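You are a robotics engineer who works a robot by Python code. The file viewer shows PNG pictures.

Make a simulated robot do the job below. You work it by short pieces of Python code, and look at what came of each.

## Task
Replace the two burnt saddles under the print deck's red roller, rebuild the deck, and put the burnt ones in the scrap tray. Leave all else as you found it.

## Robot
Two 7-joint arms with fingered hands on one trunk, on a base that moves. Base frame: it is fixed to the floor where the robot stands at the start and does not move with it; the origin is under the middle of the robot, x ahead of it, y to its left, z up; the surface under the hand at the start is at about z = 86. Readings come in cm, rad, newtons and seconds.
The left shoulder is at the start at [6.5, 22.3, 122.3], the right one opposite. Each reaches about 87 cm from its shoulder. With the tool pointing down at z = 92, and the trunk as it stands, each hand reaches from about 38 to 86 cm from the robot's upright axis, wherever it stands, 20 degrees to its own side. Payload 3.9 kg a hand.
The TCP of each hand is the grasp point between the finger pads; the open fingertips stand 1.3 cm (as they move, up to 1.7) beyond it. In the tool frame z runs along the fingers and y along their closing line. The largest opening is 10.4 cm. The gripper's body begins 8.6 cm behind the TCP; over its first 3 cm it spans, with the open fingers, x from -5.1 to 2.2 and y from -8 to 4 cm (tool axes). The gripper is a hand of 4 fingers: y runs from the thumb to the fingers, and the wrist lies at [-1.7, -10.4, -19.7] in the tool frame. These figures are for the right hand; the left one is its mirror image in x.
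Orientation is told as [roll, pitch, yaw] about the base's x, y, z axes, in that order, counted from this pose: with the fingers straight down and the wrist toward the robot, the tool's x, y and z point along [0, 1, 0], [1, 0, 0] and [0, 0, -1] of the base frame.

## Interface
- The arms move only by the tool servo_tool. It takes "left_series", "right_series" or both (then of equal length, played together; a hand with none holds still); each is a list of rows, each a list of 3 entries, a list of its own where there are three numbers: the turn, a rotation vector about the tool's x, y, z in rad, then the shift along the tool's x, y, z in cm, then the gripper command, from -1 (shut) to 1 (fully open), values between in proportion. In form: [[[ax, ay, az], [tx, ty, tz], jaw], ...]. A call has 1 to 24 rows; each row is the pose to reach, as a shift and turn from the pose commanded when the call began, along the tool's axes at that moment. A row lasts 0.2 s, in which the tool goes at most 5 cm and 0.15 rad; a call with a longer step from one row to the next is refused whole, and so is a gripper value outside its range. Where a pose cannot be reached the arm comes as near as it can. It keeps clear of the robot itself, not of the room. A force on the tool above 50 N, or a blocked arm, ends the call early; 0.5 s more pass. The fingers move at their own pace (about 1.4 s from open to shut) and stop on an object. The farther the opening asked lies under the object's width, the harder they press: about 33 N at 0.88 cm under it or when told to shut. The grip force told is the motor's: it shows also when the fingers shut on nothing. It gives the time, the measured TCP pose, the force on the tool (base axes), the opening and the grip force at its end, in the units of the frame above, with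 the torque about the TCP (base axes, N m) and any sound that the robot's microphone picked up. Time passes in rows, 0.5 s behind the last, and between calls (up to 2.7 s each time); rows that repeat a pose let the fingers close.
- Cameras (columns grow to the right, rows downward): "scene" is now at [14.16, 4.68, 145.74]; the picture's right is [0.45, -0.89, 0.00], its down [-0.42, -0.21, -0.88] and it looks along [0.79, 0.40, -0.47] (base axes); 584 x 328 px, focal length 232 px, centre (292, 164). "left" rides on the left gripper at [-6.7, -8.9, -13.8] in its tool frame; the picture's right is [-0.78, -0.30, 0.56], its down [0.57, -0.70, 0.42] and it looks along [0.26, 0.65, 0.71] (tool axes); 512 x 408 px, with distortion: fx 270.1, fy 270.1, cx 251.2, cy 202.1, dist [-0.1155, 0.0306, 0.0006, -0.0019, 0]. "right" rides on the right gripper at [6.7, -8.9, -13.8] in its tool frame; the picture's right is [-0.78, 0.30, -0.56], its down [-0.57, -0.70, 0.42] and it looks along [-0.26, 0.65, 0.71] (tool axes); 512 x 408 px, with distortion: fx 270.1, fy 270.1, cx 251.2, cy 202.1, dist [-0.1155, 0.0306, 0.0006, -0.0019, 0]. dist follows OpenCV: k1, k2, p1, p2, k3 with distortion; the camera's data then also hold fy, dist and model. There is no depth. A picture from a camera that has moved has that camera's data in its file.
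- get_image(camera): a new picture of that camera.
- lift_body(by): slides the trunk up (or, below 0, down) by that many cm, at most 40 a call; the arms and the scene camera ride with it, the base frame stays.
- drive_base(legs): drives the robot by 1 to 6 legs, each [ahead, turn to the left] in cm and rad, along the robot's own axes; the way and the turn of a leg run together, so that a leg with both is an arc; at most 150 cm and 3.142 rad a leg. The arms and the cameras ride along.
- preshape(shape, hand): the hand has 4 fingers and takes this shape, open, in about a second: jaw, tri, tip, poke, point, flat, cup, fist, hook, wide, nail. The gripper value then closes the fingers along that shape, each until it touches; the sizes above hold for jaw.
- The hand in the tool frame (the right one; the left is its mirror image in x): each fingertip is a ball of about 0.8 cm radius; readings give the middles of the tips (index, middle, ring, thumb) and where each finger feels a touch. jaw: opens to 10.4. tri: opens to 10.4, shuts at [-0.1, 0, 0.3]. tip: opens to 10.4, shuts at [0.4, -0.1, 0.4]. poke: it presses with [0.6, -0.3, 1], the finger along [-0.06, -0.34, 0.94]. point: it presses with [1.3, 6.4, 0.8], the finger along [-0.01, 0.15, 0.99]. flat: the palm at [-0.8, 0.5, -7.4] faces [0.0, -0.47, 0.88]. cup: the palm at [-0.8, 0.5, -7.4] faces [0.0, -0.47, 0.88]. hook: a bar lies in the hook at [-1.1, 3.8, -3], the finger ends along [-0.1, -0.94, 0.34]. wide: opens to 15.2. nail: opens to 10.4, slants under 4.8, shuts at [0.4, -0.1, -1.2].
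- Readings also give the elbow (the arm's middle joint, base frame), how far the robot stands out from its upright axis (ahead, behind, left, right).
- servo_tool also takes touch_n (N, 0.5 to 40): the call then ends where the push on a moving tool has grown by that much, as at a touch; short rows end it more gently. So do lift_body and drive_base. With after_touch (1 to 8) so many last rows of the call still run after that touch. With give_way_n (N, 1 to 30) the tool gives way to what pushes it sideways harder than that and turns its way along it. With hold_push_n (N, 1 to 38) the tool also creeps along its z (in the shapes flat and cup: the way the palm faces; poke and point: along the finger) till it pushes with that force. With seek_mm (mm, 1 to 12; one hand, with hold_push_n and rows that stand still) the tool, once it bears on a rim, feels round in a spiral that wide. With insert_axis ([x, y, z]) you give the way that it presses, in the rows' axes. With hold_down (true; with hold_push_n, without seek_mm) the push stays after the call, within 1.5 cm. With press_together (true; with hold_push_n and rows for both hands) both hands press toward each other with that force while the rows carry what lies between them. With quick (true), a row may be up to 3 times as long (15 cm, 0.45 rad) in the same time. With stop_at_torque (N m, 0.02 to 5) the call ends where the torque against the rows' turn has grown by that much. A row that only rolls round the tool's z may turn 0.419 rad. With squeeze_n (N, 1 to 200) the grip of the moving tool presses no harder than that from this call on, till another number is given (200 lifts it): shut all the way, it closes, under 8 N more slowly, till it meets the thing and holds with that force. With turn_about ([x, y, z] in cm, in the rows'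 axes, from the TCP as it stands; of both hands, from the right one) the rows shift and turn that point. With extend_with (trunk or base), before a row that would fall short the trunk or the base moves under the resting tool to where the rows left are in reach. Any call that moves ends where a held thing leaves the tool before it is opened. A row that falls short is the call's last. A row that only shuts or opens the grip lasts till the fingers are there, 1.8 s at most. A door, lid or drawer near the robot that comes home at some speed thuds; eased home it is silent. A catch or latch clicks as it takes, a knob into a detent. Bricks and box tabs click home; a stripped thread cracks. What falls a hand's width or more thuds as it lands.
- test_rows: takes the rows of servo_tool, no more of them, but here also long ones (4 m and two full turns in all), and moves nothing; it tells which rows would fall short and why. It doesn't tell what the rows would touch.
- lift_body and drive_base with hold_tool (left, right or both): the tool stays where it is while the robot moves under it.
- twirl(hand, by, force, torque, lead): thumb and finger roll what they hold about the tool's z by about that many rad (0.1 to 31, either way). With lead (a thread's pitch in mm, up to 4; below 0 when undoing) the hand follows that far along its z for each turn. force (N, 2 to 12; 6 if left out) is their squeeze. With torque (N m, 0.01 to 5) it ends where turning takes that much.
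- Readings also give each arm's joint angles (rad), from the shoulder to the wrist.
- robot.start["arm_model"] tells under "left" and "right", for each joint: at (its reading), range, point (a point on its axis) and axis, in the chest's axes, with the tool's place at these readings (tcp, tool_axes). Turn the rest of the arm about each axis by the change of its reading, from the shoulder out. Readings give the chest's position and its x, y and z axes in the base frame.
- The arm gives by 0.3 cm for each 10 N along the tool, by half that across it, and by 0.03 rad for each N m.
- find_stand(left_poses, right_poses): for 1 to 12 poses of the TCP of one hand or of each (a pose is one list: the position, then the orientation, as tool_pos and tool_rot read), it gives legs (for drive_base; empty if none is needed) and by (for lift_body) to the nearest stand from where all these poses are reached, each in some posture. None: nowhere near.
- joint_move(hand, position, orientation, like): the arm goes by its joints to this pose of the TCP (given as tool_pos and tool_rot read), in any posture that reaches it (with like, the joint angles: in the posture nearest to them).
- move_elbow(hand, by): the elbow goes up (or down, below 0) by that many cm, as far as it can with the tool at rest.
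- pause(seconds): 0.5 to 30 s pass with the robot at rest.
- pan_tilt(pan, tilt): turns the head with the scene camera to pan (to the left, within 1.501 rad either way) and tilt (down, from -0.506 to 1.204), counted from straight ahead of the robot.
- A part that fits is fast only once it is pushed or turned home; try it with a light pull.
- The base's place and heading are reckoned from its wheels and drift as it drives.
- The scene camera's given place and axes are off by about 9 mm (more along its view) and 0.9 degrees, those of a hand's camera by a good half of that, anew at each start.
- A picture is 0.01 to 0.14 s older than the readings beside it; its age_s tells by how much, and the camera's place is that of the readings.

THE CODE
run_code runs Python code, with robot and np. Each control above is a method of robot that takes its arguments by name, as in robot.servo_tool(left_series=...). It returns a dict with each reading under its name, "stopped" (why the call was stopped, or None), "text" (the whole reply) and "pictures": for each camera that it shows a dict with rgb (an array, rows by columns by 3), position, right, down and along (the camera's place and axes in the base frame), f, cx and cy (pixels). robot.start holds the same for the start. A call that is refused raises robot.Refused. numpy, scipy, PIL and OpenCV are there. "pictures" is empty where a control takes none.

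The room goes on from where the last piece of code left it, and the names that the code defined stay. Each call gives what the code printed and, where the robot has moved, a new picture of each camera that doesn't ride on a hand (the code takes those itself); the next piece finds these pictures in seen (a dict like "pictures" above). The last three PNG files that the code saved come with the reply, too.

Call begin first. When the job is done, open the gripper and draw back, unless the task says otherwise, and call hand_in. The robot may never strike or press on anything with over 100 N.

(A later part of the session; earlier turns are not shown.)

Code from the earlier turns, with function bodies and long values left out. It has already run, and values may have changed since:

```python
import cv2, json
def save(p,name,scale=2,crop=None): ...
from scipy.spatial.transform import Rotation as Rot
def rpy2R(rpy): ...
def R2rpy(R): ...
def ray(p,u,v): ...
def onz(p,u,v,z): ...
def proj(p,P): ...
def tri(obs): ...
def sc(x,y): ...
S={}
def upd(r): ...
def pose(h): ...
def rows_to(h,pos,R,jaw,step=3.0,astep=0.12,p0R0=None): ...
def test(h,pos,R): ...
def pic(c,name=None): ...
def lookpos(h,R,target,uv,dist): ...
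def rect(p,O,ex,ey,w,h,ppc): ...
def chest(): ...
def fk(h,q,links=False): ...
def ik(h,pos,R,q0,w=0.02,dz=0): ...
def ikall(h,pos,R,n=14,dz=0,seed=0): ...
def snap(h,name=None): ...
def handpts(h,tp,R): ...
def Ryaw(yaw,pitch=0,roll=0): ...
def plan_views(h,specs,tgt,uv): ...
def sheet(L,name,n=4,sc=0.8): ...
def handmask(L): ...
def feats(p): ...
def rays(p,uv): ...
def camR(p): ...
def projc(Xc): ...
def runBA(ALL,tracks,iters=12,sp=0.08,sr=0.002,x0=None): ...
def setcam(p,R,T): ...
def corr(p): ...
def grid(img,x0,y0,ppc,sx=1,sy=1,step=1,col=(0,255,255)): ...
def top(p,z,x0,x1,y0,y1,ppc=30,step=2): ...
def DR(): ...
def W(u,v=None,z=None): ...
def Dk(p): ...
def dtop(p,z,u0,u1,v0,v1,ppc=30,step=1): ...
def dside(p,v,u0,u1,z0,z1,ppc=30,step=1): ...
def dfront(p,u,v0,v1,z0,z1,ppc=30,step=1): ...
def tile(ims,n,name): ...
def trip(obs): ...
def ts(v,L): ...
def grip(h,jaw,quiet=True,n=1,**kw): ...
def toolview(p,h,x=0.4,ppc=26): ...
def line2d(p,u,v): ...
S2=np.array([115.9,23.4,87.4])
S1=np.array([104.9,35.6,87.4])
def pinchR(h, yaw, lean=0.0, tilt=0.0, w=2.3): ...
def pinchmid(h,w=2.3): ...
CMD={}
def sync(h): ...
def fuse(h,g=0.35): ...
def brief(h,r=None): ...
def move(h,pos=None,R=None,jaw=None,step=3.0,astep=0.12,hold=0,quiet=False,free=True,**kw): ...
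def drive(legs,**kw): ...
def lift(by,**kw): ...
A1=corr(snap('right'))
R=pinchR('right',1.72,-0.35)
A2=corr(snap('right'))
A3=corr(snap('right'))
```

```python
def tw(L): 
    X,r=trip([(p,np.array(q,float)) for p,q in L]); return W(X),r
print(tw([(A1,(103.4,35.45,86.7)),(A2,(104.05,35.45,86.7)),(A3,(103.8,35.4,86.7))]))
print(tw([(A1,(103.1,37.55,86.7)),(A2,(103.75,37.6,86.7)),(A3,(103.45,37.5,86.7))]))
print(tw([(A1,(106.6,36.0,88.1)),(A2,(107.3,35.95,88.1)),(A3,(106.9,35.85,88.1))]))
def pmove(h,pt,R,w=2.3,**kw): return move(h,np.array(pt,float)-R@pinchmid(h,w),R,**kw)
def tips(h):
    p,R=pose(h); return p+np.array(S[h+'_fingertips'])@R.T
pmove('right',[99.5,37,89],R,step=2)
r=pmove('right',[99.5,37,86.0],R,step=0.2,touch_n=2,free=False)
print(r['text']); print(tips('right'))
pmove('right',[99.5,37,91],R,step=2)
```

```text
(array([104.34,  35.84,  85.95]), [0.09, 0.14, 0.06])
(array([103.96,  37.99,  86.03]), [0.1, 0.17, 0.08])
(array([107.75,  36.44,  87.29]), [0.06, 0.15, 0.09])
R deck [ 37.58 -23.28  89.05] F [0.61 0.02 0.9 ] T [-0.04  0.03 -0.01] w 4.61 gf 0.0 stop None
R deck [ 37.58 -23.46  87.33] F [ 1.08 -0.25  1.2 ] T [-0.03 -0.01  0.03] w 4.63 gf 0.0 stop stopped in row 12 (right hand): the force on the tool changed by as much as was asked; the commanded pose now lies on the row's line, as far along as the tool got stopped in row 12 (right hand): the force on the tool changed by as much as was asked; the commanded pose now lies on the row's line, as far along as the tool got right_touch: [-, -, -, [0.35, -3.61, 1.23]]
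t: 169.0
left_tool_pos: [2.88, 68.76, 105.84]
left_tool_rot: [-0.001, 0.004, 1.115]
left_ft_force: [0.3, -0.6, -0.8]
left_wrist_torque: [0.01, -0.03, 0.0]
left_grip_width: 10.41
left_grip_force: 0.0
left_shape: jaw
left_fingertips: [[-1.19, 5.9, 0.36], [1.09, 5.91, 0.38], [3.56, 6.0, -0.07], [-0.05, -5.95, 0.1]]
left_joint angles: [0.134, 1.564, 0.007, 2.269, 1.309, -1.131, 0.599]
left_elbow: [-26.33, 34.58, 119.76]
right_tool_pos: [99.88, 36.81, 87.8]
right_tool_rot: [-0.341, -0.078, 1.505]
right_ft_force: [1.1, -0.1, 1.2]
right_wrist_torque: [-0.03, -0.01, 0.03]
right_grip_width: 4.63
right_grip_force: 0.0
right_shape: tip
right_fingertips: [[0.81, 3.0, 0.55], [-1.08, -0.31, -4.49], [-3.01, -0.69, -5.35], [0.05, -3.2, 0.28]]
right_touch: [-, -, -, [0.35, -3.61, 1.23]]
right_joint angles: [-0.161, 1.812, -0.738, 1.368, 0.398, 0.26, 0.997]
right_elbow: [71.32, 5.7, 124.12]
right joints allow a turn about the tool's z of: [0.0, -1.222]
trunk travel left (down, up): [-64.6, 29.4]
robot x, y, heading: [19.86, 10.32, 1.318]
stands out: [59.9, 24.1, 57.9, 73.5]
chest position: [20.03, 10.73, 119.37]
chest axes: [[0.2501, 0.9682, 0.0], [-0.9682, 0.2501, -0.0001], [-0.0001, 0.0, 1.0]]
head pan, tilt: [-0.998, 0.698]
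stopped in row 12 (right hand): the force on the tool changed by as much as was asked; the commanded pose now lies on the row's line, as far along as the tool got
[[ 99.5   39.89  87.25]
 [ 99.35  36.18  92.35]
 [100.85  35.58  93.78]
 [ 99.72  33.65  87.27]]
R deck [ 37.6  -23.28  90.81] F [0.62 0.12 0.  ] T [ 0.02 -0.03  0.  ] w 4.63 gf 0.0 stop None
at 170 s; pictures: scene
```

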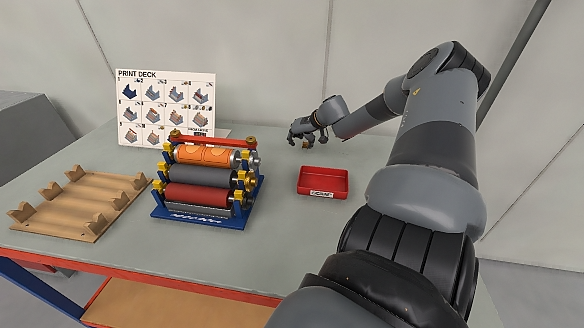

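```python
ZT=86.25
def boxedges(x0,x1,y0,y1,z0,z1):
    c=[(x,y,z) for x in(x0,x1) for y in(y0,y1) for z in(z0,z1)]
    return [(c[i],c[j]) for i in range(8) for j in range(i+1,8) if bin(i^j).count('1')==1]
def saddle_edges(Wd=1.7,L=1.15,H=1.35):
    E=[]
    prof=[(-Wd,0),(-Wd,H),(-0.85,H),(0,H-0.85),(0.85,H),(Wd,H),(Wd,0),(-Wd,0)]
    for y in(-L,L): E+=[((a[0],y,a[1]),(b[0],y,b[1])) for a,b in zip(prof,prof[1:])]
    for a in prof[2:5]: E.append(((a[0],-L,a[1]),(a[0],L,a[1])))
    return E
def cap_edges():
    E=[]; prof=[(-1.72,0),(-1.72,1.4),(-0.6,1.4),(-0.6,3.3),(0.6,3.3),(0.6,1.4),(1.72,1.4),(1.72,0),(-1.72,0)]
    for y in(-1.15,1.15): E+=[((a[0],y,a[1]),(b[0],y,b[1])) for a,b in zip(prof,prof[1:])]
    for a in prof[2:6]: E.append(((a[0],-1.15,a[1]),(a[0],1.15,a[1])))
    return E
def place(E,c,yaw,R=None):
    Rz=Rot.from_euler('z',yaw).as_matrix() if R is None else R
    return [(np.array(c)+Rz@np.array(a),np.array(c)+Rz@np.array(b)) for a,b in E]
def overlay(p,centre,edges=(),balls=(),half=45,sc=8,col=(0,255,0)):
    u,v=proj(p,centre)[0]; x0=int(u-half);y0=int(v-half)
    M=np.array([[sc,0,-(x0-0.5)*sc-0.5],[0,sc,-(y0-0.5)*sc-0.5]],float)
    img=cv2.warpAffine(p['rgb'],M,(2*half*sc,2*half*sc),flags=cv2.INTER_CUBIC)
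    f=lambda P_: proj(p,P_)@M[:,:2].T+M[:,2]
    for a,b in edges:
        q=f([a,b]); cv2.line(img,tuple(np.round(q[0]).astype(int).tolist()),tuple(np.round(q[1]).astype(int).tolist()),col,1,cv2.LINE_AA)
    for b in balls:
        d=b-p['position']; d/=np.linalg.norm(d); e1=np.cross(d,[0,0,1.]); e1/=np.linalg.norm(e1); e2=np.cross(d,e1)
        t=np.linspace(0,6.3,30)[:,None]; q=f(b+0.8*(np.cos(t)*e1+np.sin(t)*e2)); cv2.polylines(img,[np.round(q).astype(np.int32)],True,(255,0,255),1,cv2.LINE_AA)
    return img
c1=np.array([105.53,36.98,ZT]); y1=0.155
R=pinchR('right',y1+np.pi/2,-0.3)
pmove('right',c1+[0,0,3.2],R,step=2,jaw=-0.2,hold=2)
A4=corr(snap('right')); tp4=tips('right')
E=place(saddle_edges(),c1,y1)
tile([overlay(A4,c1+[0,0,2],E,tp4[[0,3]],half=60,sc=7),overlay(A3,c1,E,half=40,sc=10)],2,'a.png')
```

```text
R deck [ 43.5  -24.05  89.31] F [-0.99 -0.57 -0.6 ] T [-0.01 -0.01  0.02] w 3.89 gf 0.0 stop None right_mean force: [0.41, -0.05, 0.69]
at 172 s; pictures: scene, a.png
```

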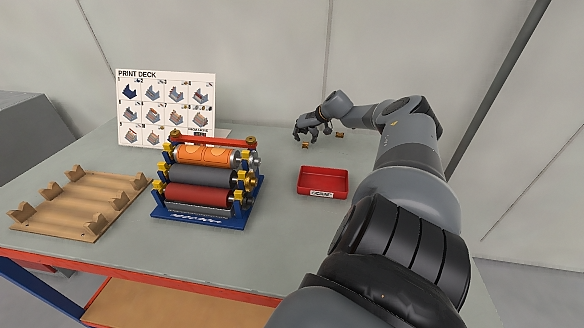

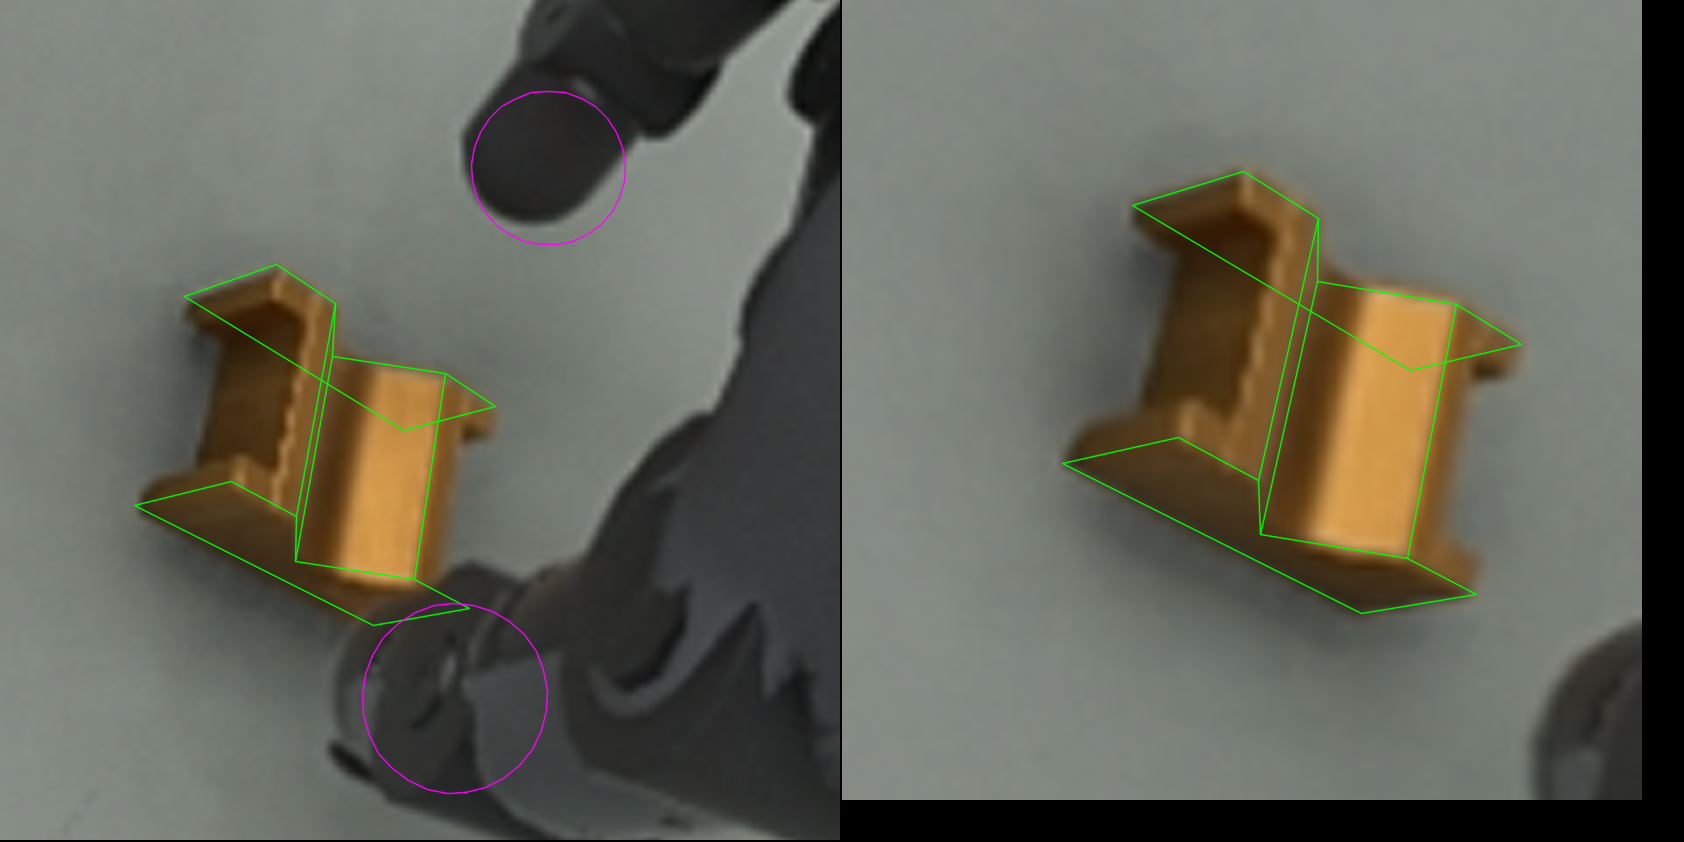

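```python
r=pmove('right',c1+[0,0,1.08],R,step=0.4,touch_n=2.5,hold=1)
print(tips('right')[[0,3]])
grip('right',-1,squeeze_n=7,n=3); brief('right'); print(tips('right')[[0,3]],S['right_fingertips'])
move('right',CMD['right'][0]+[0,0,2.5],step=0.5,hold=2)
A5=corr(snap('right')); tp5=tips('right'); mid=tp5[[0,3]].mean(0)
tile([overlay(A5,mid,place(saddle_edges(),c1+[0,0,2.5],y1),tp5[[0,3]],half=60,sc=7)],1,'a.png')
```

```text
R deck [ 43.53 -24.14  87.12] F [-1.1   0.05 -0.3 ] T [-0.07 -0.04  0.01] w 3.89 gf 0.2 stop None
[[105.28  39.7   87.13]
 [105.82  34.01  87.12]]
R deck [ 43.53 -24.15  87.14] F [ 0.71  0.81 -0.2 ] T [ 0.04  0.   -0.02] w 1.87 gf 3.3 stop None right_mean force: [0.07, 0.03, 0.2] right_touch: [[0.73, 0.96, 0.45], -, -, [0.3, -1.3, 0.39]]
[[105.32  38.61  87.04]
 [105.86  35.1   87.18]] [[0.83, 1.6, 0.44], [-1.07, -0.26, -5.27], [-2.95, -0.63, -5.95], [0.01, -1.85, 0.3]]
R deck [ 43.58 -24.07  88.18] F [ 0.   0.  -0.7] T [0.01 0.02 0.  ] w 0.59 gf 0.0 stop stopped in row 4 (right hand): the held thing left the tool; the commanded pose is now the measured one stopped in row 4 (right hand): the held thing left the tool; the commanded pose is now the measured one
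at 177 s; pictures: scene, a.png
```

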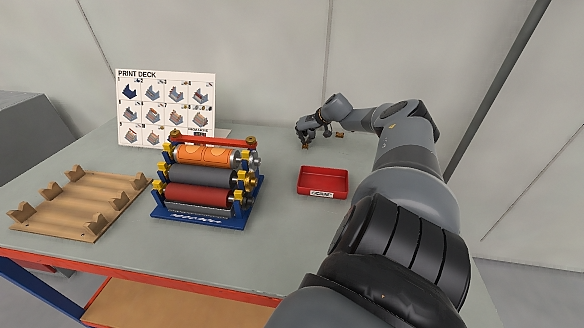

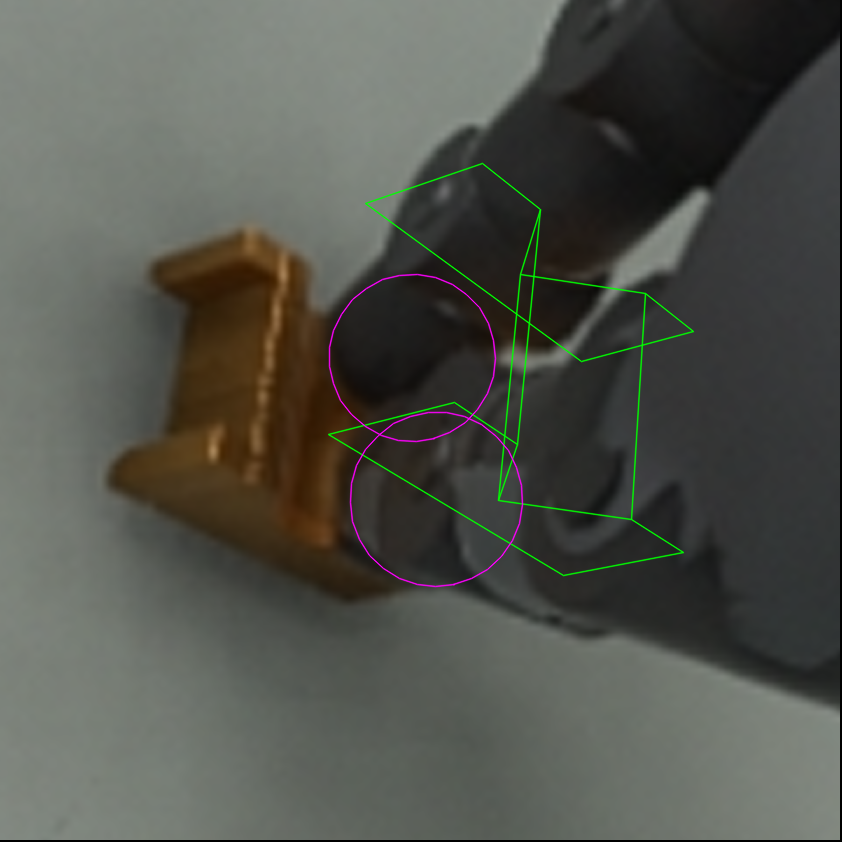

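```python
move('right',CMD['right'][0]+[0,0,4],step=1)
grip('right',-0.05,squeeze_n=200)
R=pinchR('right',y1,0,0,2.5)
print(test('right',c1+[0,0,6],R)); print(test('right',c1+[0,0,1],R))
for o in ikall('right',c1+[0,0,1.3],R): print(o)
print(S['right_joint angles'])
```

```text
R deck [ 43.26 -24.11  92.33] F [0.21 0.07 0.3 ] T [-0.01 -0.01 -0.01] w 0.0 gf 7.3 stop None
right hand would fall short: row 5, 6 (row 5: joint 5, 7 at its end (1 is at the shoulder); short by 0.3 cm and 0.297 rad; another posture of the arm reaches the last pose; with extend_with the robot looks for a place from which the rows are in reach)
right fingertips at the last pose, as now bent (base frame): [[108.9, 37.8, 91.8], [105.4, 35.9, 96.8], [104.8, 34.1, 97.6], [102.4, 37.2, 91.9]]
right hand would fall short: row 5, 6 (row 5: joint 5, 7 at its end (1 is at the shoulder); short by 1.0 cm and 0.297 rad; another posture of the arm reaches the last pose; with extend_with the robot looks for a place from which the rows are in reach)
right fingertips at the last pose, as now bent (base frame): [[108.9, 37.8, 86.8], [105.4, 35.9, 91.8], [104.8, 34.1, 92.6], [102.4, 37.2, 86.9]]
(array([ 0.5 ,  1.6 , -1.04,  1.25,  1.06, -0.9 ,  1.55]), np.float64(0.9700664680215623), array([ 72.62,  11.74, 119.6 ]))
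(array([ 0.84,  0.46,  1.3 ,  0.92, -0.85, -1.06,  0.38]), np.float64(0.8636073528832912), array([ 61.08,  30.92, 104.85]))
(array([ 0.66,  1.58, -1.12,  0.87, -1.78,  0.85, -2.06]), np.float64(0.8323183030110424), array([ 72.65,  13.52, 120.23]))
(array([ 1.09,  0.48,  1.73,  0.88, -1.28, -0.87,  0.27]), np.float64(0.8315834589016924), array([ 60.89,  34.52, 109.99]))
(array([1.29, 0.51, 2.12, 1.27, 1.91, 0.71, 2.81]), np.float64(0.1881063099468241), array([ 60.5 ,  36.51, 114.44]))
[0.227, 1.677, -0.944, 0.873, -0.159, 0.653, 1.478]
at 179 s; pictures: scene
```

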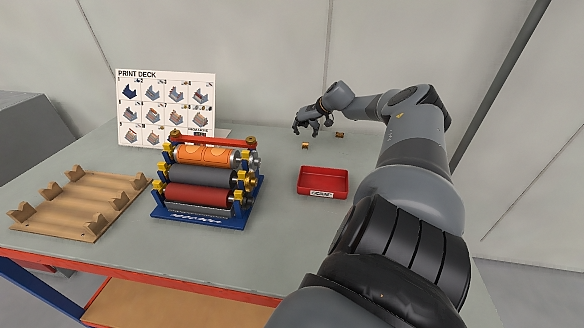

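```python
def jmove(h,pos,R,like):
    q,e,m=ik(h,np.array(pos,float),R,np.array(like,float),w=0.002)
    r=upd(robot.joint_move(hand=h,position=list(map(float,pos)),orientation=list(map(float,R2rpy(R))),like=list(map(float,q)))); sync(h)
    brief(h); print(S[h+'_joint angles'],S[h+'_elbow']); return r
move('right',[100,32,103],step=3)
jmove('right',[100,32,103],R,[0.5,1.6,-1.04,1.25,1.06,-0.9,1.55])
pmove('right',c1+[0,0,4],R,w=2.5,step=2,hold=2)
A4=corr(snap('right')); tp4=tips('right')
E=place(saddle_edges(),c1,y1)
tile([overlay(A4,c1+[0,0,2],E,tp4[[0,3]],half=70,sc=7)],1,'a.png')
```

```text
R deck [ 36.94 -28.37 102.47] F [ 0.03  0.2  -0.7 ] T [-0.03  0.02 -0.01] w 4.86 gf 0.2 stop None
R deck [ 37.38 -27.89 102.7 ] F [-0.3   0.04 -0.3 ] T [-0.02 -0.02  0.01] w 4.86 gf 0.0 stop None
[0.524, 2.152, -1.038, 1.756, 1.337, -0.941, 1.557] [67.68, 5.13, 133.14]
R deck [ 43.5  -24.27  90.14] F [ 0.05 -0.41  0.3 ] T [ 0.03  0.02 -0.02] w 4.86 gf 0.0 stop None right_mean force: [0.28, 0.3, 0.06]
at 186 s; pictures: scene, a.png
```

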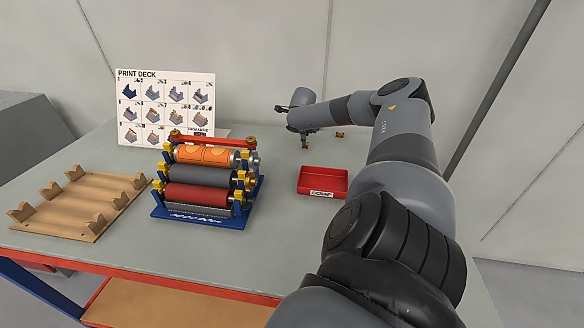

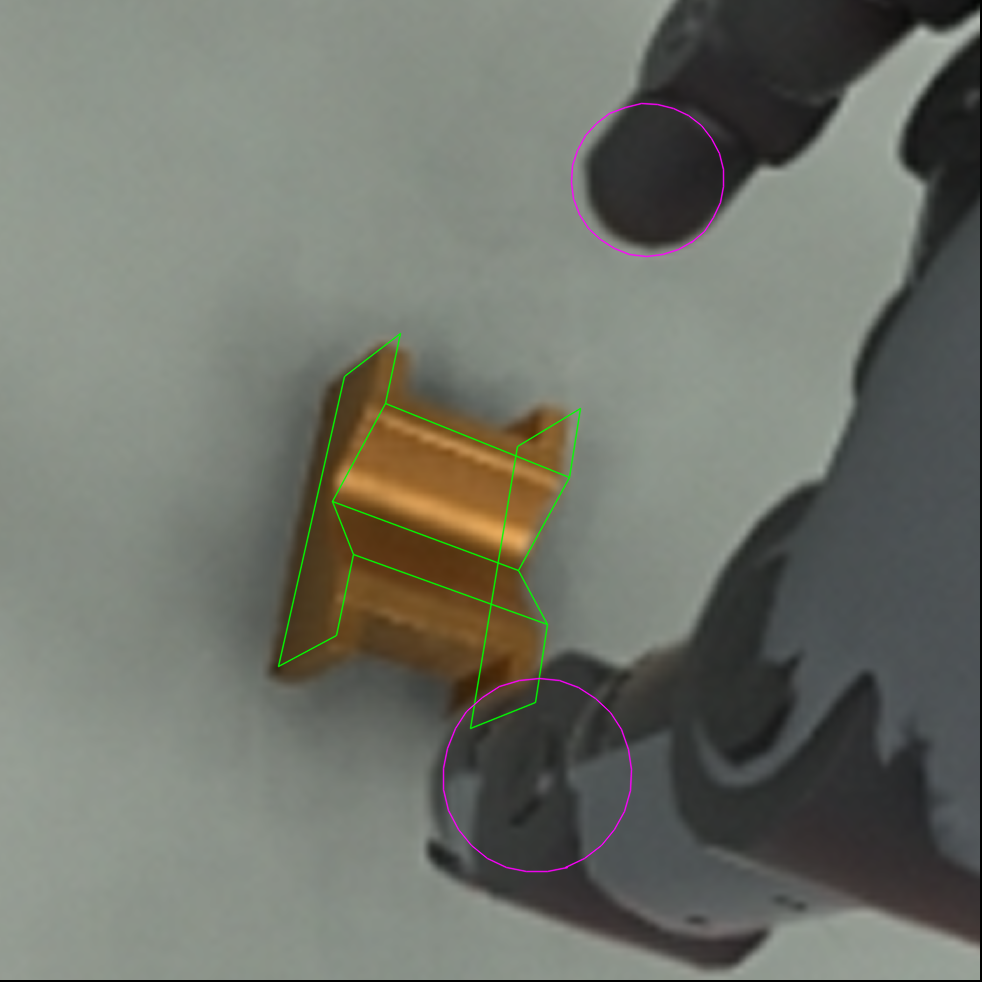

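```python
c1=c1+[-0.08,0.15,0]
pmove('right',c1+[0,0,1.6],R,w=2.5,step=0.8)
r=pmove('right',c1+[0,0,0.5],R,w=2.5,step=0.1,touch_n=2.0,free=False)
print(tips('right')[[0,3]])
move('right',CMD['right'][0]+[0,0,0.05],step=0.5,free=False,hold=2)
grip('right',-1,squeeze_n=10,n=4); brief('right'); print(tips('right')[[0,3]],S['right_fingertips'])
move('right',CMD['right'][0]+[0,0,2.5],step=0.4,hold=3)
A5=corr(snap('right')); tp5=tips('right'); mid=tp5[[0,3]].mean(0); brief('right')
tile([overlay(A5,mid,place(saddle_edges(),c1+[0,0,2.5],y1),tp5[[0,3]],half=60,sc=7)],1,'a.png')
```

```text
R deck [ 43.5  -24.12  87.75] F [-0.75 -0.3  -0.1 ] T [-0.01  0.   -0.03] w 4.86 gf 0.1 stop None
R deck [ 43.49 -23.91  86.84] F [ 0.24 -0.44  0.2 ] T [ 0.03 -0.03 -0.01] w 4.97 gf 0.1 stop stopped in row 11 (right hand): the force on the tool changed by as much as was asked; the commanded pose now lies on the row's line, as far along as the tool got stopped in row 11 (right hand): the force on the tool changed by as much as was asked; the commanded pose now lies on the row's line, as far along as the tool got right_touch: [[1.39, 3.28, 1.3], -, -, -]
[[108.62  37.6   86.71]
 [102.13  37.01  86.96]]
R deck [ 43.49 -23.9   86.84] F [ 0.06 -1.02 -0.1 ] T [-0.03 -0.04  0.03] w 4.97 gf 0.2 stop None right_mean force: [-0.16, 0.18, 0.55] right_touch: [[1.33, 3.34, 1.31], -, -, -]
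R deck [ 43.44 -23.91  86.85] F [ 1.06 -0.35  0.6 ] T [-0.03 -0.04 -0.01] w 1.83 gf 9.8 stop None right_mean force: [0.4, -0.09, 0.68] right_touch: [[0.73, 1.16, 0.55], -, -, [-0.03, -1.3, 0.25]]
[[106.95  37.47  86.79]
 [103.47  36.68  86.94]] [[0.81, 1.48, 0.4], [-1.1, -0.3, -5.28], [-3.02, -0.72, -6.0], [-0.2, -1.94, 0.26]]
R deck [ 43.46 -23.95  89.31] F [ 0.61  0.02 -1.2 ] T [-0.04 -0.    0.  ] w 1.83 gf 10.1 stop None right_mean force: [0.06, 0.36, -0.8] right_touch: [[0.72, 0.98, 0.47], -, -, [0.09, -1.26, 0.32]]
R deck [ 43.45 -23.96  89.29] F [ 0.29  0.67 -1.1 ] T [-0.01 -0.02 -0.01] w 1.83 gf 9.5 stop None right_mean force: [0.14, -0.38, -0.44] right_touch: [[0.75, 0.99, 0.42], -, -, [0.09, -1.34, 0.26]]
at 196 s; pictures: scene, a.png
```

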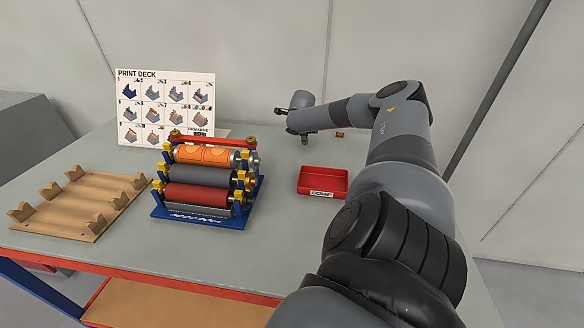

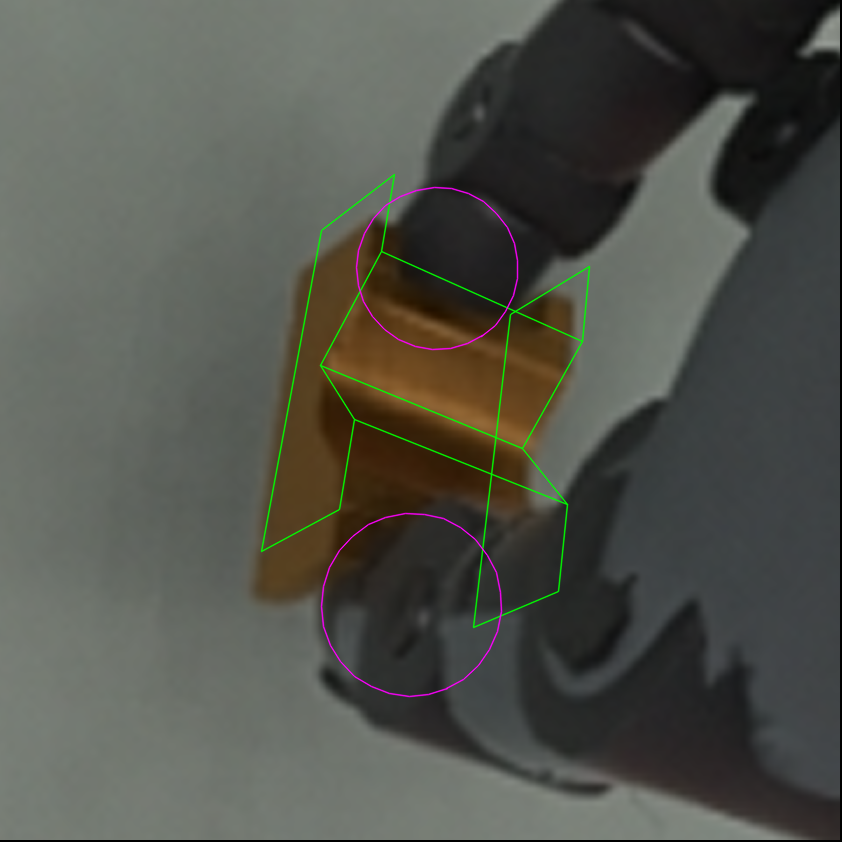

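```python
ZT=85.95
move('right',CMD['right'][0]+[-3,0,12],step=2.5)
Rp=pinchR('right',0.134,0,0,2.5)
print(S['right_joint angles'],S['chest position'])
for pt in [(-4,-22),(-4,-30),(2,-24)]:
  for dz in (8,16,24):
    o=ikall('right',W(*pt,87.2),Rp,n=6,dz=dz); print(pt,dz,[(x[0],round(float(x[1]),2),x[2]) for x in o[:2]])
```

```text
R deck [ 40.49 -23.47 101.29] F [ 0.37 -0.25 -0.3 ] T [-0.01  0.02 -0.02] w 1.83 gf 10.2 stop None right_touch: [[0.72, 1.05, 0.36], -, -, [0.1, -1.31, 0.28]]
[0.545, 1.906, -0.92, 1.538, 1.248, -1.086, 1.489] [20.1, 10.63, 119.27]
(-4, -22) 8 [(array([-0.51,  0.3 , -0.42,  2.28, -0.57, -1.8 ,  1.66]), 0.21, array([ 46.61,  -2.12, 101.73])), (array([-0.59,  0.01, -0.01,  2.47,  2.58,  1.67, -2.01]), 0.04, array([ 39.26,  -1.65, 101.57]))]
(-4, -22) 16 [(array([-0.55,  0.18, -0.38,  2.03, -0.65, -1.55,  1.71]), 0.46, array([ 43.13,  -2.09, 109.49])), (array([-0.6 ,  0.04, -0.03,  2.25,  2.59,  1.49, -1.86]), 0.26, array([ 39.91,  -2.09, 109.7 ]))]
(-4, -22) 24 [(array([-0.43,  0.4 , -0.54,  1.8 , -0.48, -1.48,  2.03]), 0.52, array([ 49.98,  -0.73, 117.72])), (array([-0.54,  0.05, -0.04,  1.99,  2.56,  1.33, -1.72]), 0.3, array([ 40.8 ,  -0.87, 117.02]))]
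(-4, -30) 8 [(array([-0.86,  0.12, -0.32,  2.4 , -0.71, -1.51,  1.51]), 0.11, array([ 38.13,  -8.73, 106.53]))]
(-4, -30) 16 [(array([-0.81,  0.26, -0.36,  2.16, -0.64, -1.41,  1.75]), 0.34, array([ 42.54,  -9.04, 114.27])), (array([-0.84,  0.16,  0.01,  2.36,  2.73,  1.37, -1.79]), 0.14, array([ 40.39,  -9.07, 114.46]))]
(-4, -30) 24 [(array([-0.7 ,  0.36, -0.43,  1.89, -0.6 , -1.31,  1.98]), 0.46, array([ 46.2 ,  -7.3 , 121.01])), (array([-0.76,  0.16, -0.03,  2.09,  2.66,  1.22, -1.67]), 0.2, array([ 41.15,  -7.18, 120.78]))]
(2, -24) 8 [(array([-0.53,  0.17, -0.18,  2.25, -0.55, -1.64,  1.43]), 0.26, array([ 43.57,  -1.68, 101.29]))]
(2, -24) 16 [(array([-0.51,  0.48, -0.34,  2.06, -0.37, -1.55,  1.82]), 0.45, array([ 51.62,  -3.39, 111.64])), (array([-0.56,  0.04,  0.17,  2.2 ,  2.72,  1.41, -1.99]), 0.14, array([ 40.78,  -1.57, 109.35]))]
(2, -24) 24 [(array([-0.44,  0.52, -0.45,  1.8 , -0.36, -1.4 ,  1.99]), 0.61, array([ 53.09,  -1.53, 119.15])), (array([-0.52,  0.06,  0.14,  1.95,  2.67,  1.24, -1.86]), 0.19, array([ 41.63,  -0.48, 116.79]))]
at 198 s; pictures: scene
```

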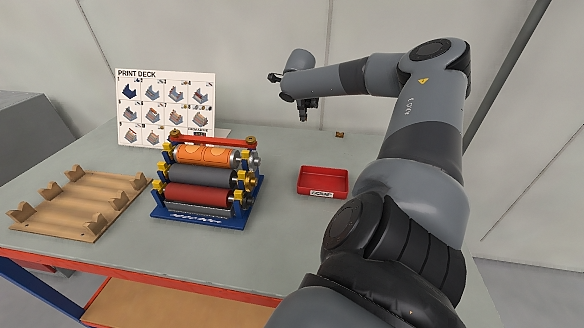

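```python
lift(22)
tgt=W(-4,-29,100)
print(test('right',W(15,-29,108),Rp))
move('right',W(18,-29,108),Rp,step=3)
print(test('right',tgt,Rp))
print(S['right_joint angles'],S['right_elbow'])
print(test('right',W(-4,-29,87),Rp))
```

```text
chest [20.06, 10.68, 141.29] None
every row is in reach
right fingertips at the last pose, as now bent (base frame): [[79.6, 29.0, 107.6], [77.7, 27.2, 113.8], [77.3, 25.3, 114.4], [76.1, 28.4, 107.7]]
R deck [ 18.1  -28.62 107.82] F [-0.17  0.22 -0.2 ] T [ 0.02 -0.    0.  ] w 1.82 gf 9.6 stop None right_touch: [[0.69, 1.03, 0.36], -, -, [0.08, -1.31, 0.32]]
every row is in reach
right fingertips at the last pose, as now bent (base frame): [[60.8, 26.4, 99.5], [58.9, 24.7, 105.7], [58.5, 22.8, 106.3], [57.3, 25.9, 99.6]]
[0.278, 2.145, -1.232, 2.344, 0.621, -0.956, 2.494] [68.47, 5.76, 154.74]
every row is in reach
right fingertips at the last pose, as now bent (base frame): [[60.7, 26.4, 86.5], [58.9, 24.7, 92.7], [58.4, 22.8, 93.3], [57.3, 25.9, 86.6]]
at 203 s; pictures: scene
```

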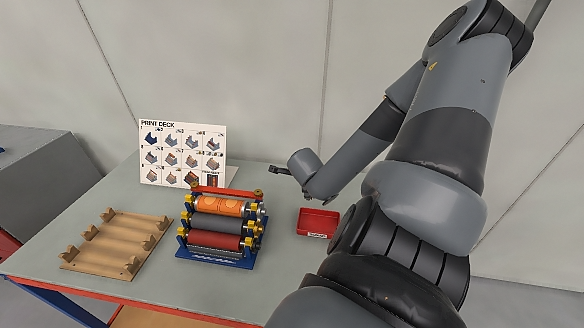

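```python
pmove('right',W(2,-29,98),Rp,step=2.5); print(S['right_joint angles'],S['right_elbow'])
pmove('right',W(-4,-29,88.2),Rp,step=2); print(S['right_joint angles'],S['right_elbow'])
r=pmove('right',W(-4,-29,86.3),Rp,step=0.12,touch_n=2.2,free=False)
```

```text
R deck [  2.14 -29.01  97.92] F [ 0.48 -0.17 -1.4 ] T [ 0.01 -0.05 -0.01] w 1.82 gf 9.3 stop None right_touch: [[0.66, 1.01, 0.44], -, -, [0.12, -1.36, 0.31]]
[0.12, 1.676, -1.33, 2.452, 0.218, -1.438, 2.812] [72.18, 6.48, 141.77]
R deck [ -3.98 -29.16  88.26] F [-0.13  0.52 -0.2 ] T [ 0.01 -0.02  0.01] w 1.79 gf 9.8 stop None right_touch: [[0.68, 1.09, 0.34], -, -, [0.14, -1.34, 0.33]]
[0.073, 1.257, -1.424, 2.162, 0.051, -1.552, 2.861] [69.52, 7.35, 129.68]
R deck [ -3.96 -29.09  86.97] F [-0.55  0.38  1.1 ] T [-0.   -0.02 -0.01] w 1.83 gf 10.0 stop stopped in row 13 (right hand): the force on the tool changed by as much as was asked; the commanded pose now lies on the row's line, as far along as the tool got stopped in row 13 (right hand): the force on the tool changed by as much as was asked; the commanded pose now lies on the row's line, as far along as the tool got right_touch: [[0.65, 1.1, 0.5], -, -, [0.15, -1.33, 0.37]]
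at 210 s; pictures: scene
```

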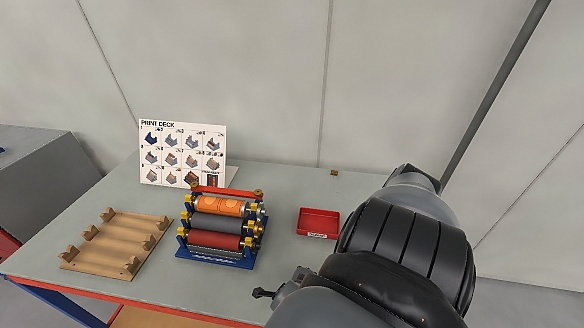

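```python
grip('right',-0.1,n=3)
move('right',CMD['right'][0]+[0,0,6],step=1.5)
p=corr(snap('right'))
tile([overlay(p,W(-4,-29,87),place(saddle_edges(),W(-4,-29,ZT),0.134),half=70,sc=6)],1,'a.png')
pmove('right',W(2,-29,99),Rp,step=3,quiet=True)
pmove('right',W(25,-32,112),Rp,step=3); print(S['right_joint angles'],S['right_elbow'])
R2=pinchR('right',1.57,-0.62,w=2.5)
print(test('right',W(30,-38,120),R2))
```

```text
R deck [ -3.98 -29.08  92.82] F [-0.04 -0.3  -0.2 ] T [-0.03  0.02 -0.03] w 4.66 gf 0.0 stop None
R deck [ 25.05 -32.   111.93] F [0.36 1.16 0.1 ] T [-0.05 -0.    0.01] w 4.66 gf 0.1 stop None
[-0.045, 2.365, -0.997, 2.203, 0.78, -0.62, 2.431] [64.98, 8.57, 160.15]
right hand would fall short: row 6 (row 6: joint 2 at its end (1 is at the shoulder); short by 1.6 cm and 0.227 rad; another posture of the arm reaches the last pose; with extend_with the robot looks for a place from which the rows are in reach)
right fingertips at the last pose, as now bent (base frame): [[94.0, 24.6, 119.7], [92.1, 21.0, 124.5], [93.1, 20.2, 126.2], [93.6, 18.4, 119.5]]
at 218 s; pictures: scene, a.png
```

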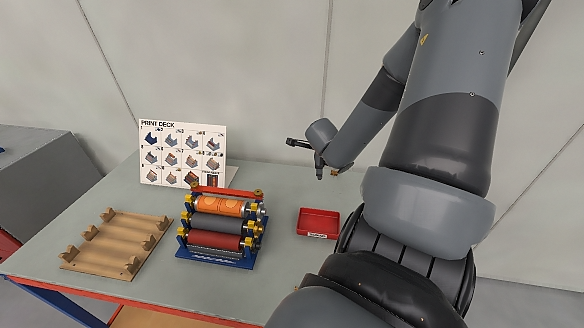

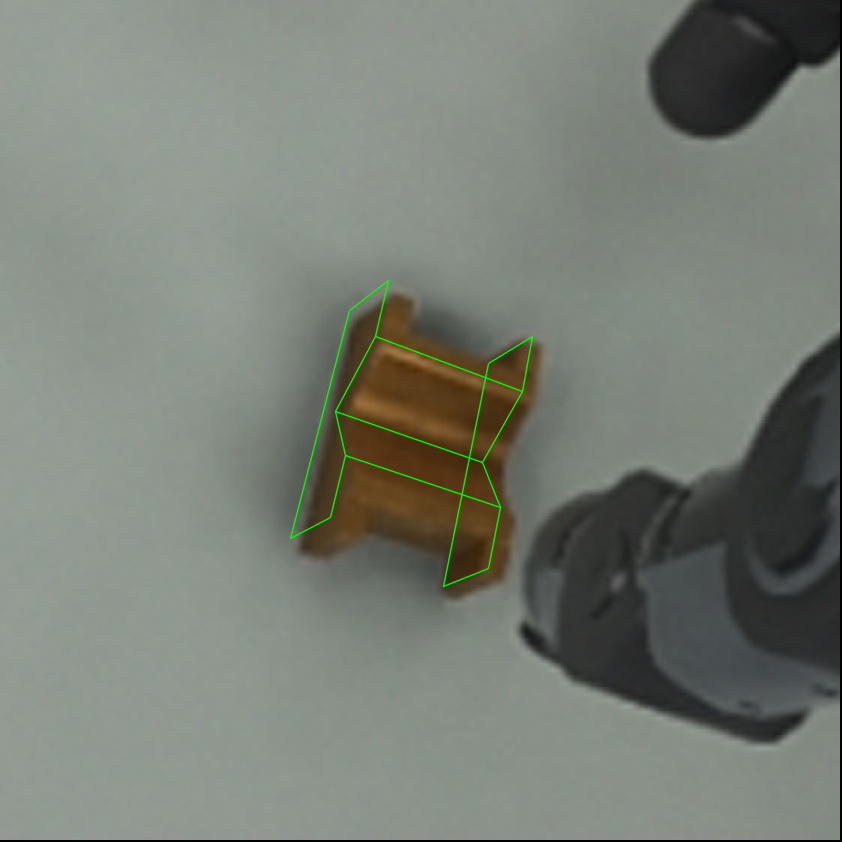

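```python
pmove('right',W(35,-35,108),Rp,step=3)
lift(-22,hold_tool='right'); print(S['right_joint angles'],S['right_elbow'],S['right_tool_pos'])
print(test('right',W(42,-38,100),R2))
```

```text
R deck [ 35.18 -34.92 108.28] F [0.04 0.3  0.6 ] T [0.   0.01 0.02] w 4.66 gf 0.1 stop None
chest [20.02, 10.71, 119.29] None
[0.157, 2.56, -0.937, 1.873, 1.758, -0.646, 1.405] [60.45, 6.62, 142.35] [98.64, 24.7, 108.59]
every row is in reach
right fingertips at the last pose, as now bent (base frame): [[105.9, 26.2, 99.5], [104.0, 22.5, 104.3], [105.0, 21.7, 106.0], [105.5, 19.9, 99.3]]
at 224 s; pictures: scene
```

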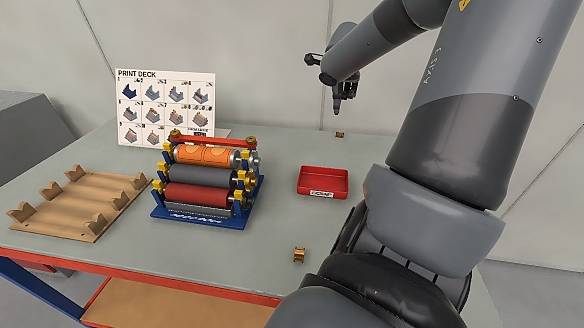

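```python
move('right',W(42,-38,100),R2,step=3,jaw=0.0); B1=corr(snap('right')); print(S['right_joint angles'],S['right_elbow'])
print(test('right',[116.8,24.5,92],R2),test('right',[116.8,24.5,87],R2))
move('right',[114.5,24.5,93],R2,step=2); B2=corr(snap('right')); print(S['right_joint angles'],S['right_elbow'])
tile([top(p,z,112,121,20,29,60,1) for z in (ZT,ZT+1.35) for p in (B1,B2)],2,'a.png'); save(B2,'b.png',2)
```

```text
R deck [ 41.78 -37.88  99.5 ] F [-0.38  0.15 -0.1 ] T [-0.01 -0.02  0.01] w 5.11 gf 0.1 stop None
[1.489, 2.342, -2.267, 1.504, 0.145, 0.225, 0.925] [65.37, -3.15, 128.05]
every row is in reach
right fingertips at the last pose, as now bent (base frame): [[116.9, 27.9, 91.5], [115.0, 24.0, 96.3], [116.0, 23.2, 98.0], [116.4, 21.0, 91.3]] every row is in reach
right fingertips at the last pose, as now bent (base frame): [[116.9, 27.9, 86.5], [115.0, 23.9, 91.3], [116.0, 23.1, 93.0], [116.5, 21.0, 86.3]]
R deck [ 50.7  -37.54  92.4 ] F [0.62 0.12 0.8 ] T [-0.02  0.01  0.  ] w 5.11 gf 0.1 stop None
[1.276, 1.756, -2.574, 1.054, 1.306, 0.52, 0.321] [72.17, 10.46, 125.25]
at 231 s; pictures: scene, a.png, b.png
```

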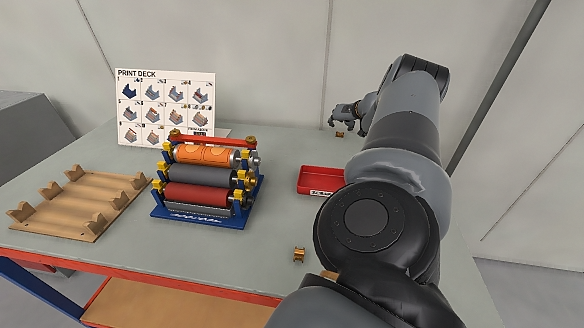

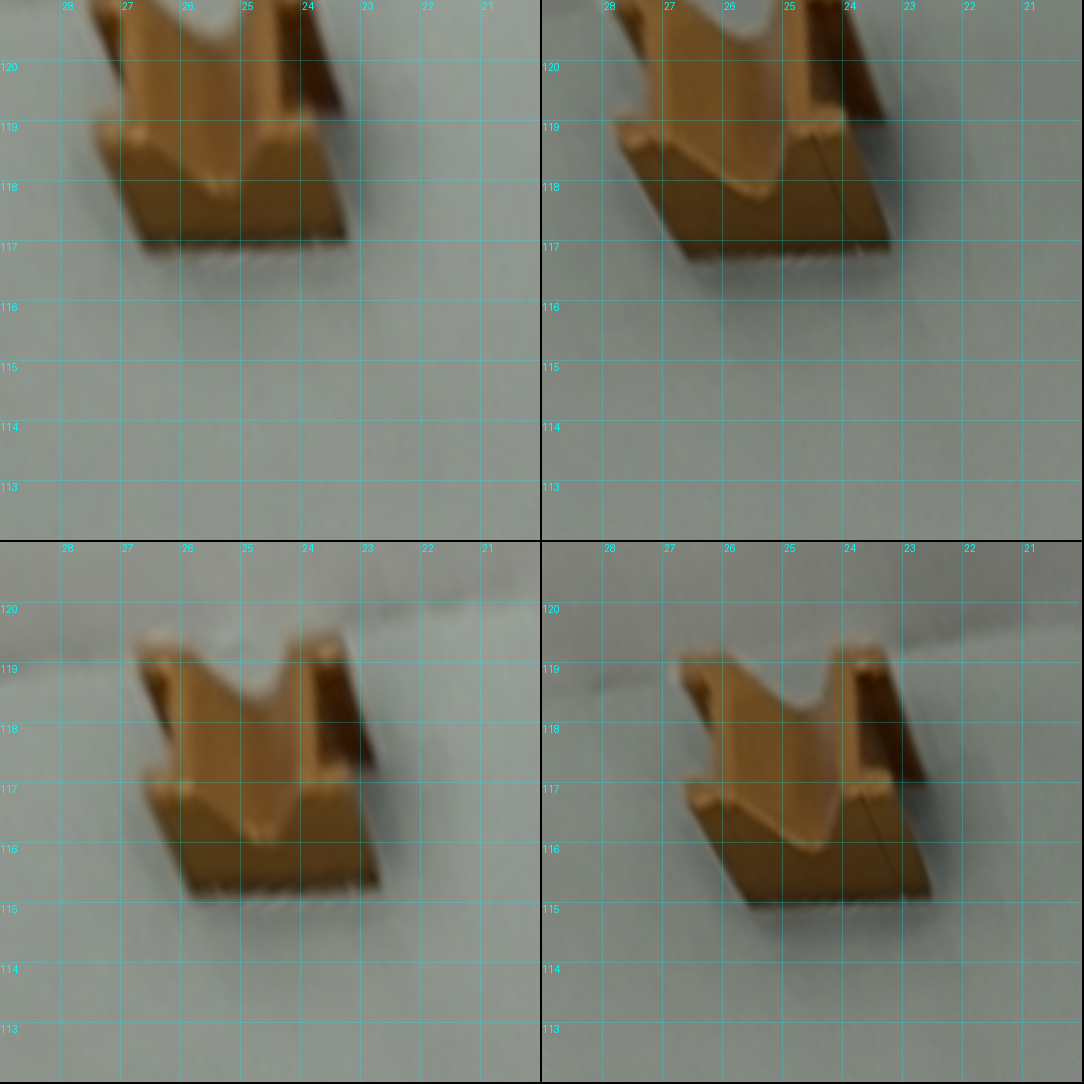

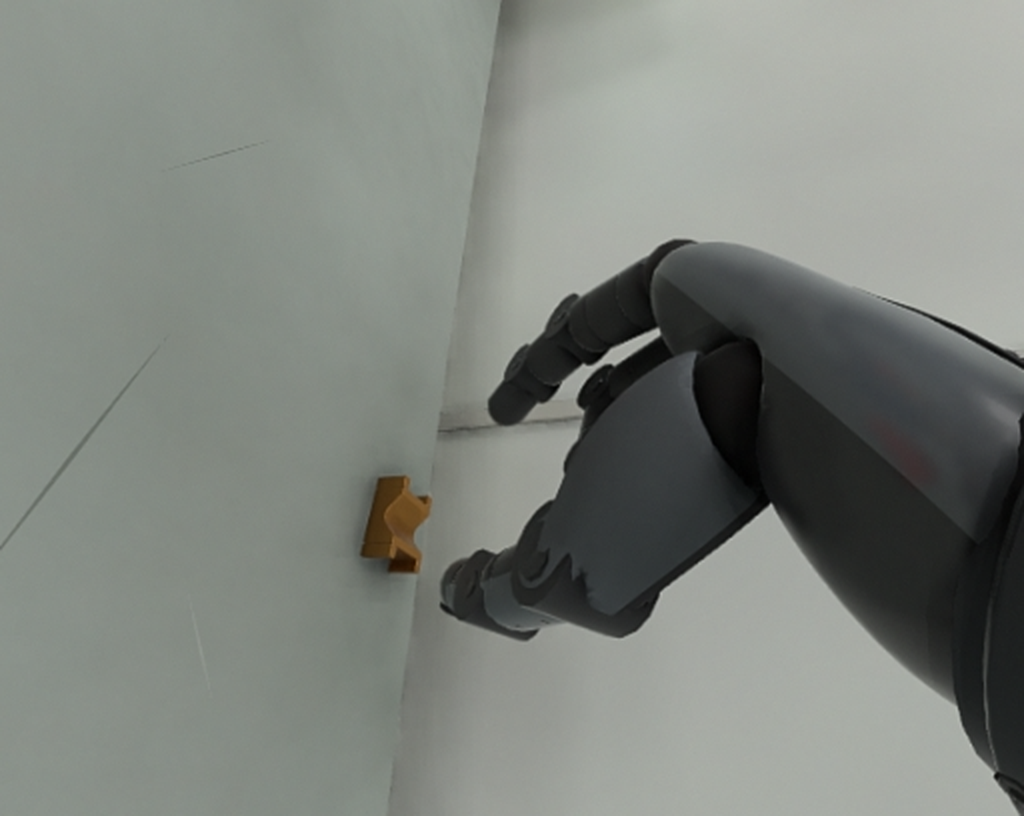

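```python
c2=np.array([117.8,24.9,ZT]); y2=0.04
for lean in (-0.3,-0.4,-0.5):
    R=pinchR('right',y2+np.pi/2,lean,w=2.5)
    print(lean,test('right',c2+[0,0,1]-R@pinchmid('right'),R)[:330])
    for dz in (0,-6,-10):
        o=ikall('right',c2+[0,0,1]-R@pinchmid('right'),R,n=4,dz=dz); print('   ',dz,[(x[0],round(float(x[1]),2),x[2]) for x in o[:1]])
print(S['chest position'],S['robot x, y, heading'])
```

```text
-0.3 right hand would fall short: row 1, 2 (row 1: joint 3 at its end (1 is at the shoulder); short by 0.4 cm and 0.017 rad; no clear posture reaches the last pose from here; with extend_with the robot looks for a place from which the rows are in reach)
right fingertips at the last pose, as now bent (base frame): [[117.7, 28.1, 87.0]
    0 []
    -6 []
    -10 []
-0.4 right hand would fall short: row 1 (row 1: joint 3 at its end (1 is at the shoulder); short by 3.1 cm and 0.105 rad; no clear posture reaches the last pose from here; with extend_with the robot looks for a place from which the rows are in reach)
right fingertips at the last pose, as now bent (base frame): [[117.7, 28.1, 87.0], [
    0 []
    -6 []
    -10 []
-0.5 right hand would fall short: row 1 (row 1: joint 3 at its end (1 is at the shoulder); short by 2.2 cm and 0.035 rad; no clear posture reaches the last pose from here; with extend_with the robot looks for a place from which the rows are in reach)
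right fingertips at the last pose, as now bent (base frame): [[117.7, 28.1, 87.0], [
    0 []
    -6 []
    -10 []
[20.01, 10.67, 119.14] [19.86, 10.32, 1.318]
at 231 s; pictures: scene
```

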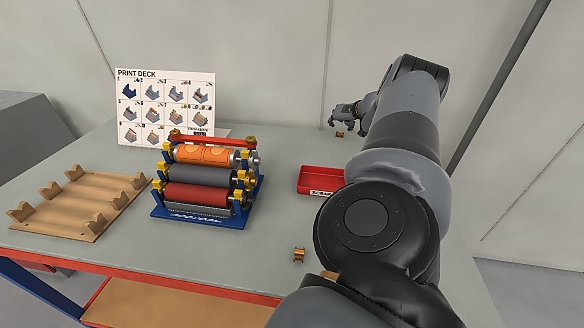

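```python
r=upd(robot.move_elbow(hand='right',by=-6)); sync('right'); print(S['right_joint angles'],S['right_elbow'])
R2=pinchR('right',y2+np.pi/2,-0.62,w=2.5)
print(test('right',c2+[0,0,0.8]-R2@pinchmid('right'),R2)[:330])
pmove('right',c2+[0,0,3.0],R2,w=2.5,step=1.5,hold=2); print(S['right_joint angles'],S['right_elbow'])
A4=corr(snap('right')); tp4=tips('right')
def saddle_edges(Wd=1.7,L=1.15,H=1.35):
    E=[]
    prof=[(-Wd,0),(-Wd,H),(-0.85,H),(-0.17,H-0.66),(0.17,H-0.66),(0.85,H),(Wd,H),(Wd,0),(-Wd,0)]
    for y in(-L,L): E+=[((a[0],y,a[1]),(b[0],y,b[1])) for a,b in zip(prof,prof[1:])]
    for a in (prof[2],prof[5]): E.append(((a[0],-L,a[1]),(a[0],L,a[1])))
    return E
tile([overlay(A4,c2+[0,0,2],place(saddle_edges(),c2,y2+np.pi/2),tp4[[0,3]],half=70,sc=7)],1,'a.png')
```

```text
[-0.351, 1.641, -0.489, 0.89, 0.361, 0.394, 0.838] [71.1, 3.77, 119.69]
right hand would fall short: row 1 (row 1: the arm is stretched; short by 1.6 cm and 0.017 rad; the last pose is in reach with the trunk moved by -5.0 cm; with extend_with the robot looks for a place from which the rows are in reach)
right fingertips at the last pose, as now bent (base frame): [[117.7, 28.2, 86.8], [116.0, 24.1,
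R deck [ 53.73 -37.76  89.02] F [-0.76 -0.4  -0.3 ] T [-0.04  0.02  0.03] w 5.14 gf 0.1 stop None right_mean force: [-0.3, -0.07, 0.23]
[0.628, 1.361, -2.487, 0.379, 1.513, 0.798, 0.71] [71.96, 13.43, 113.42]
at 238 s; pictures: scene, a.png
```

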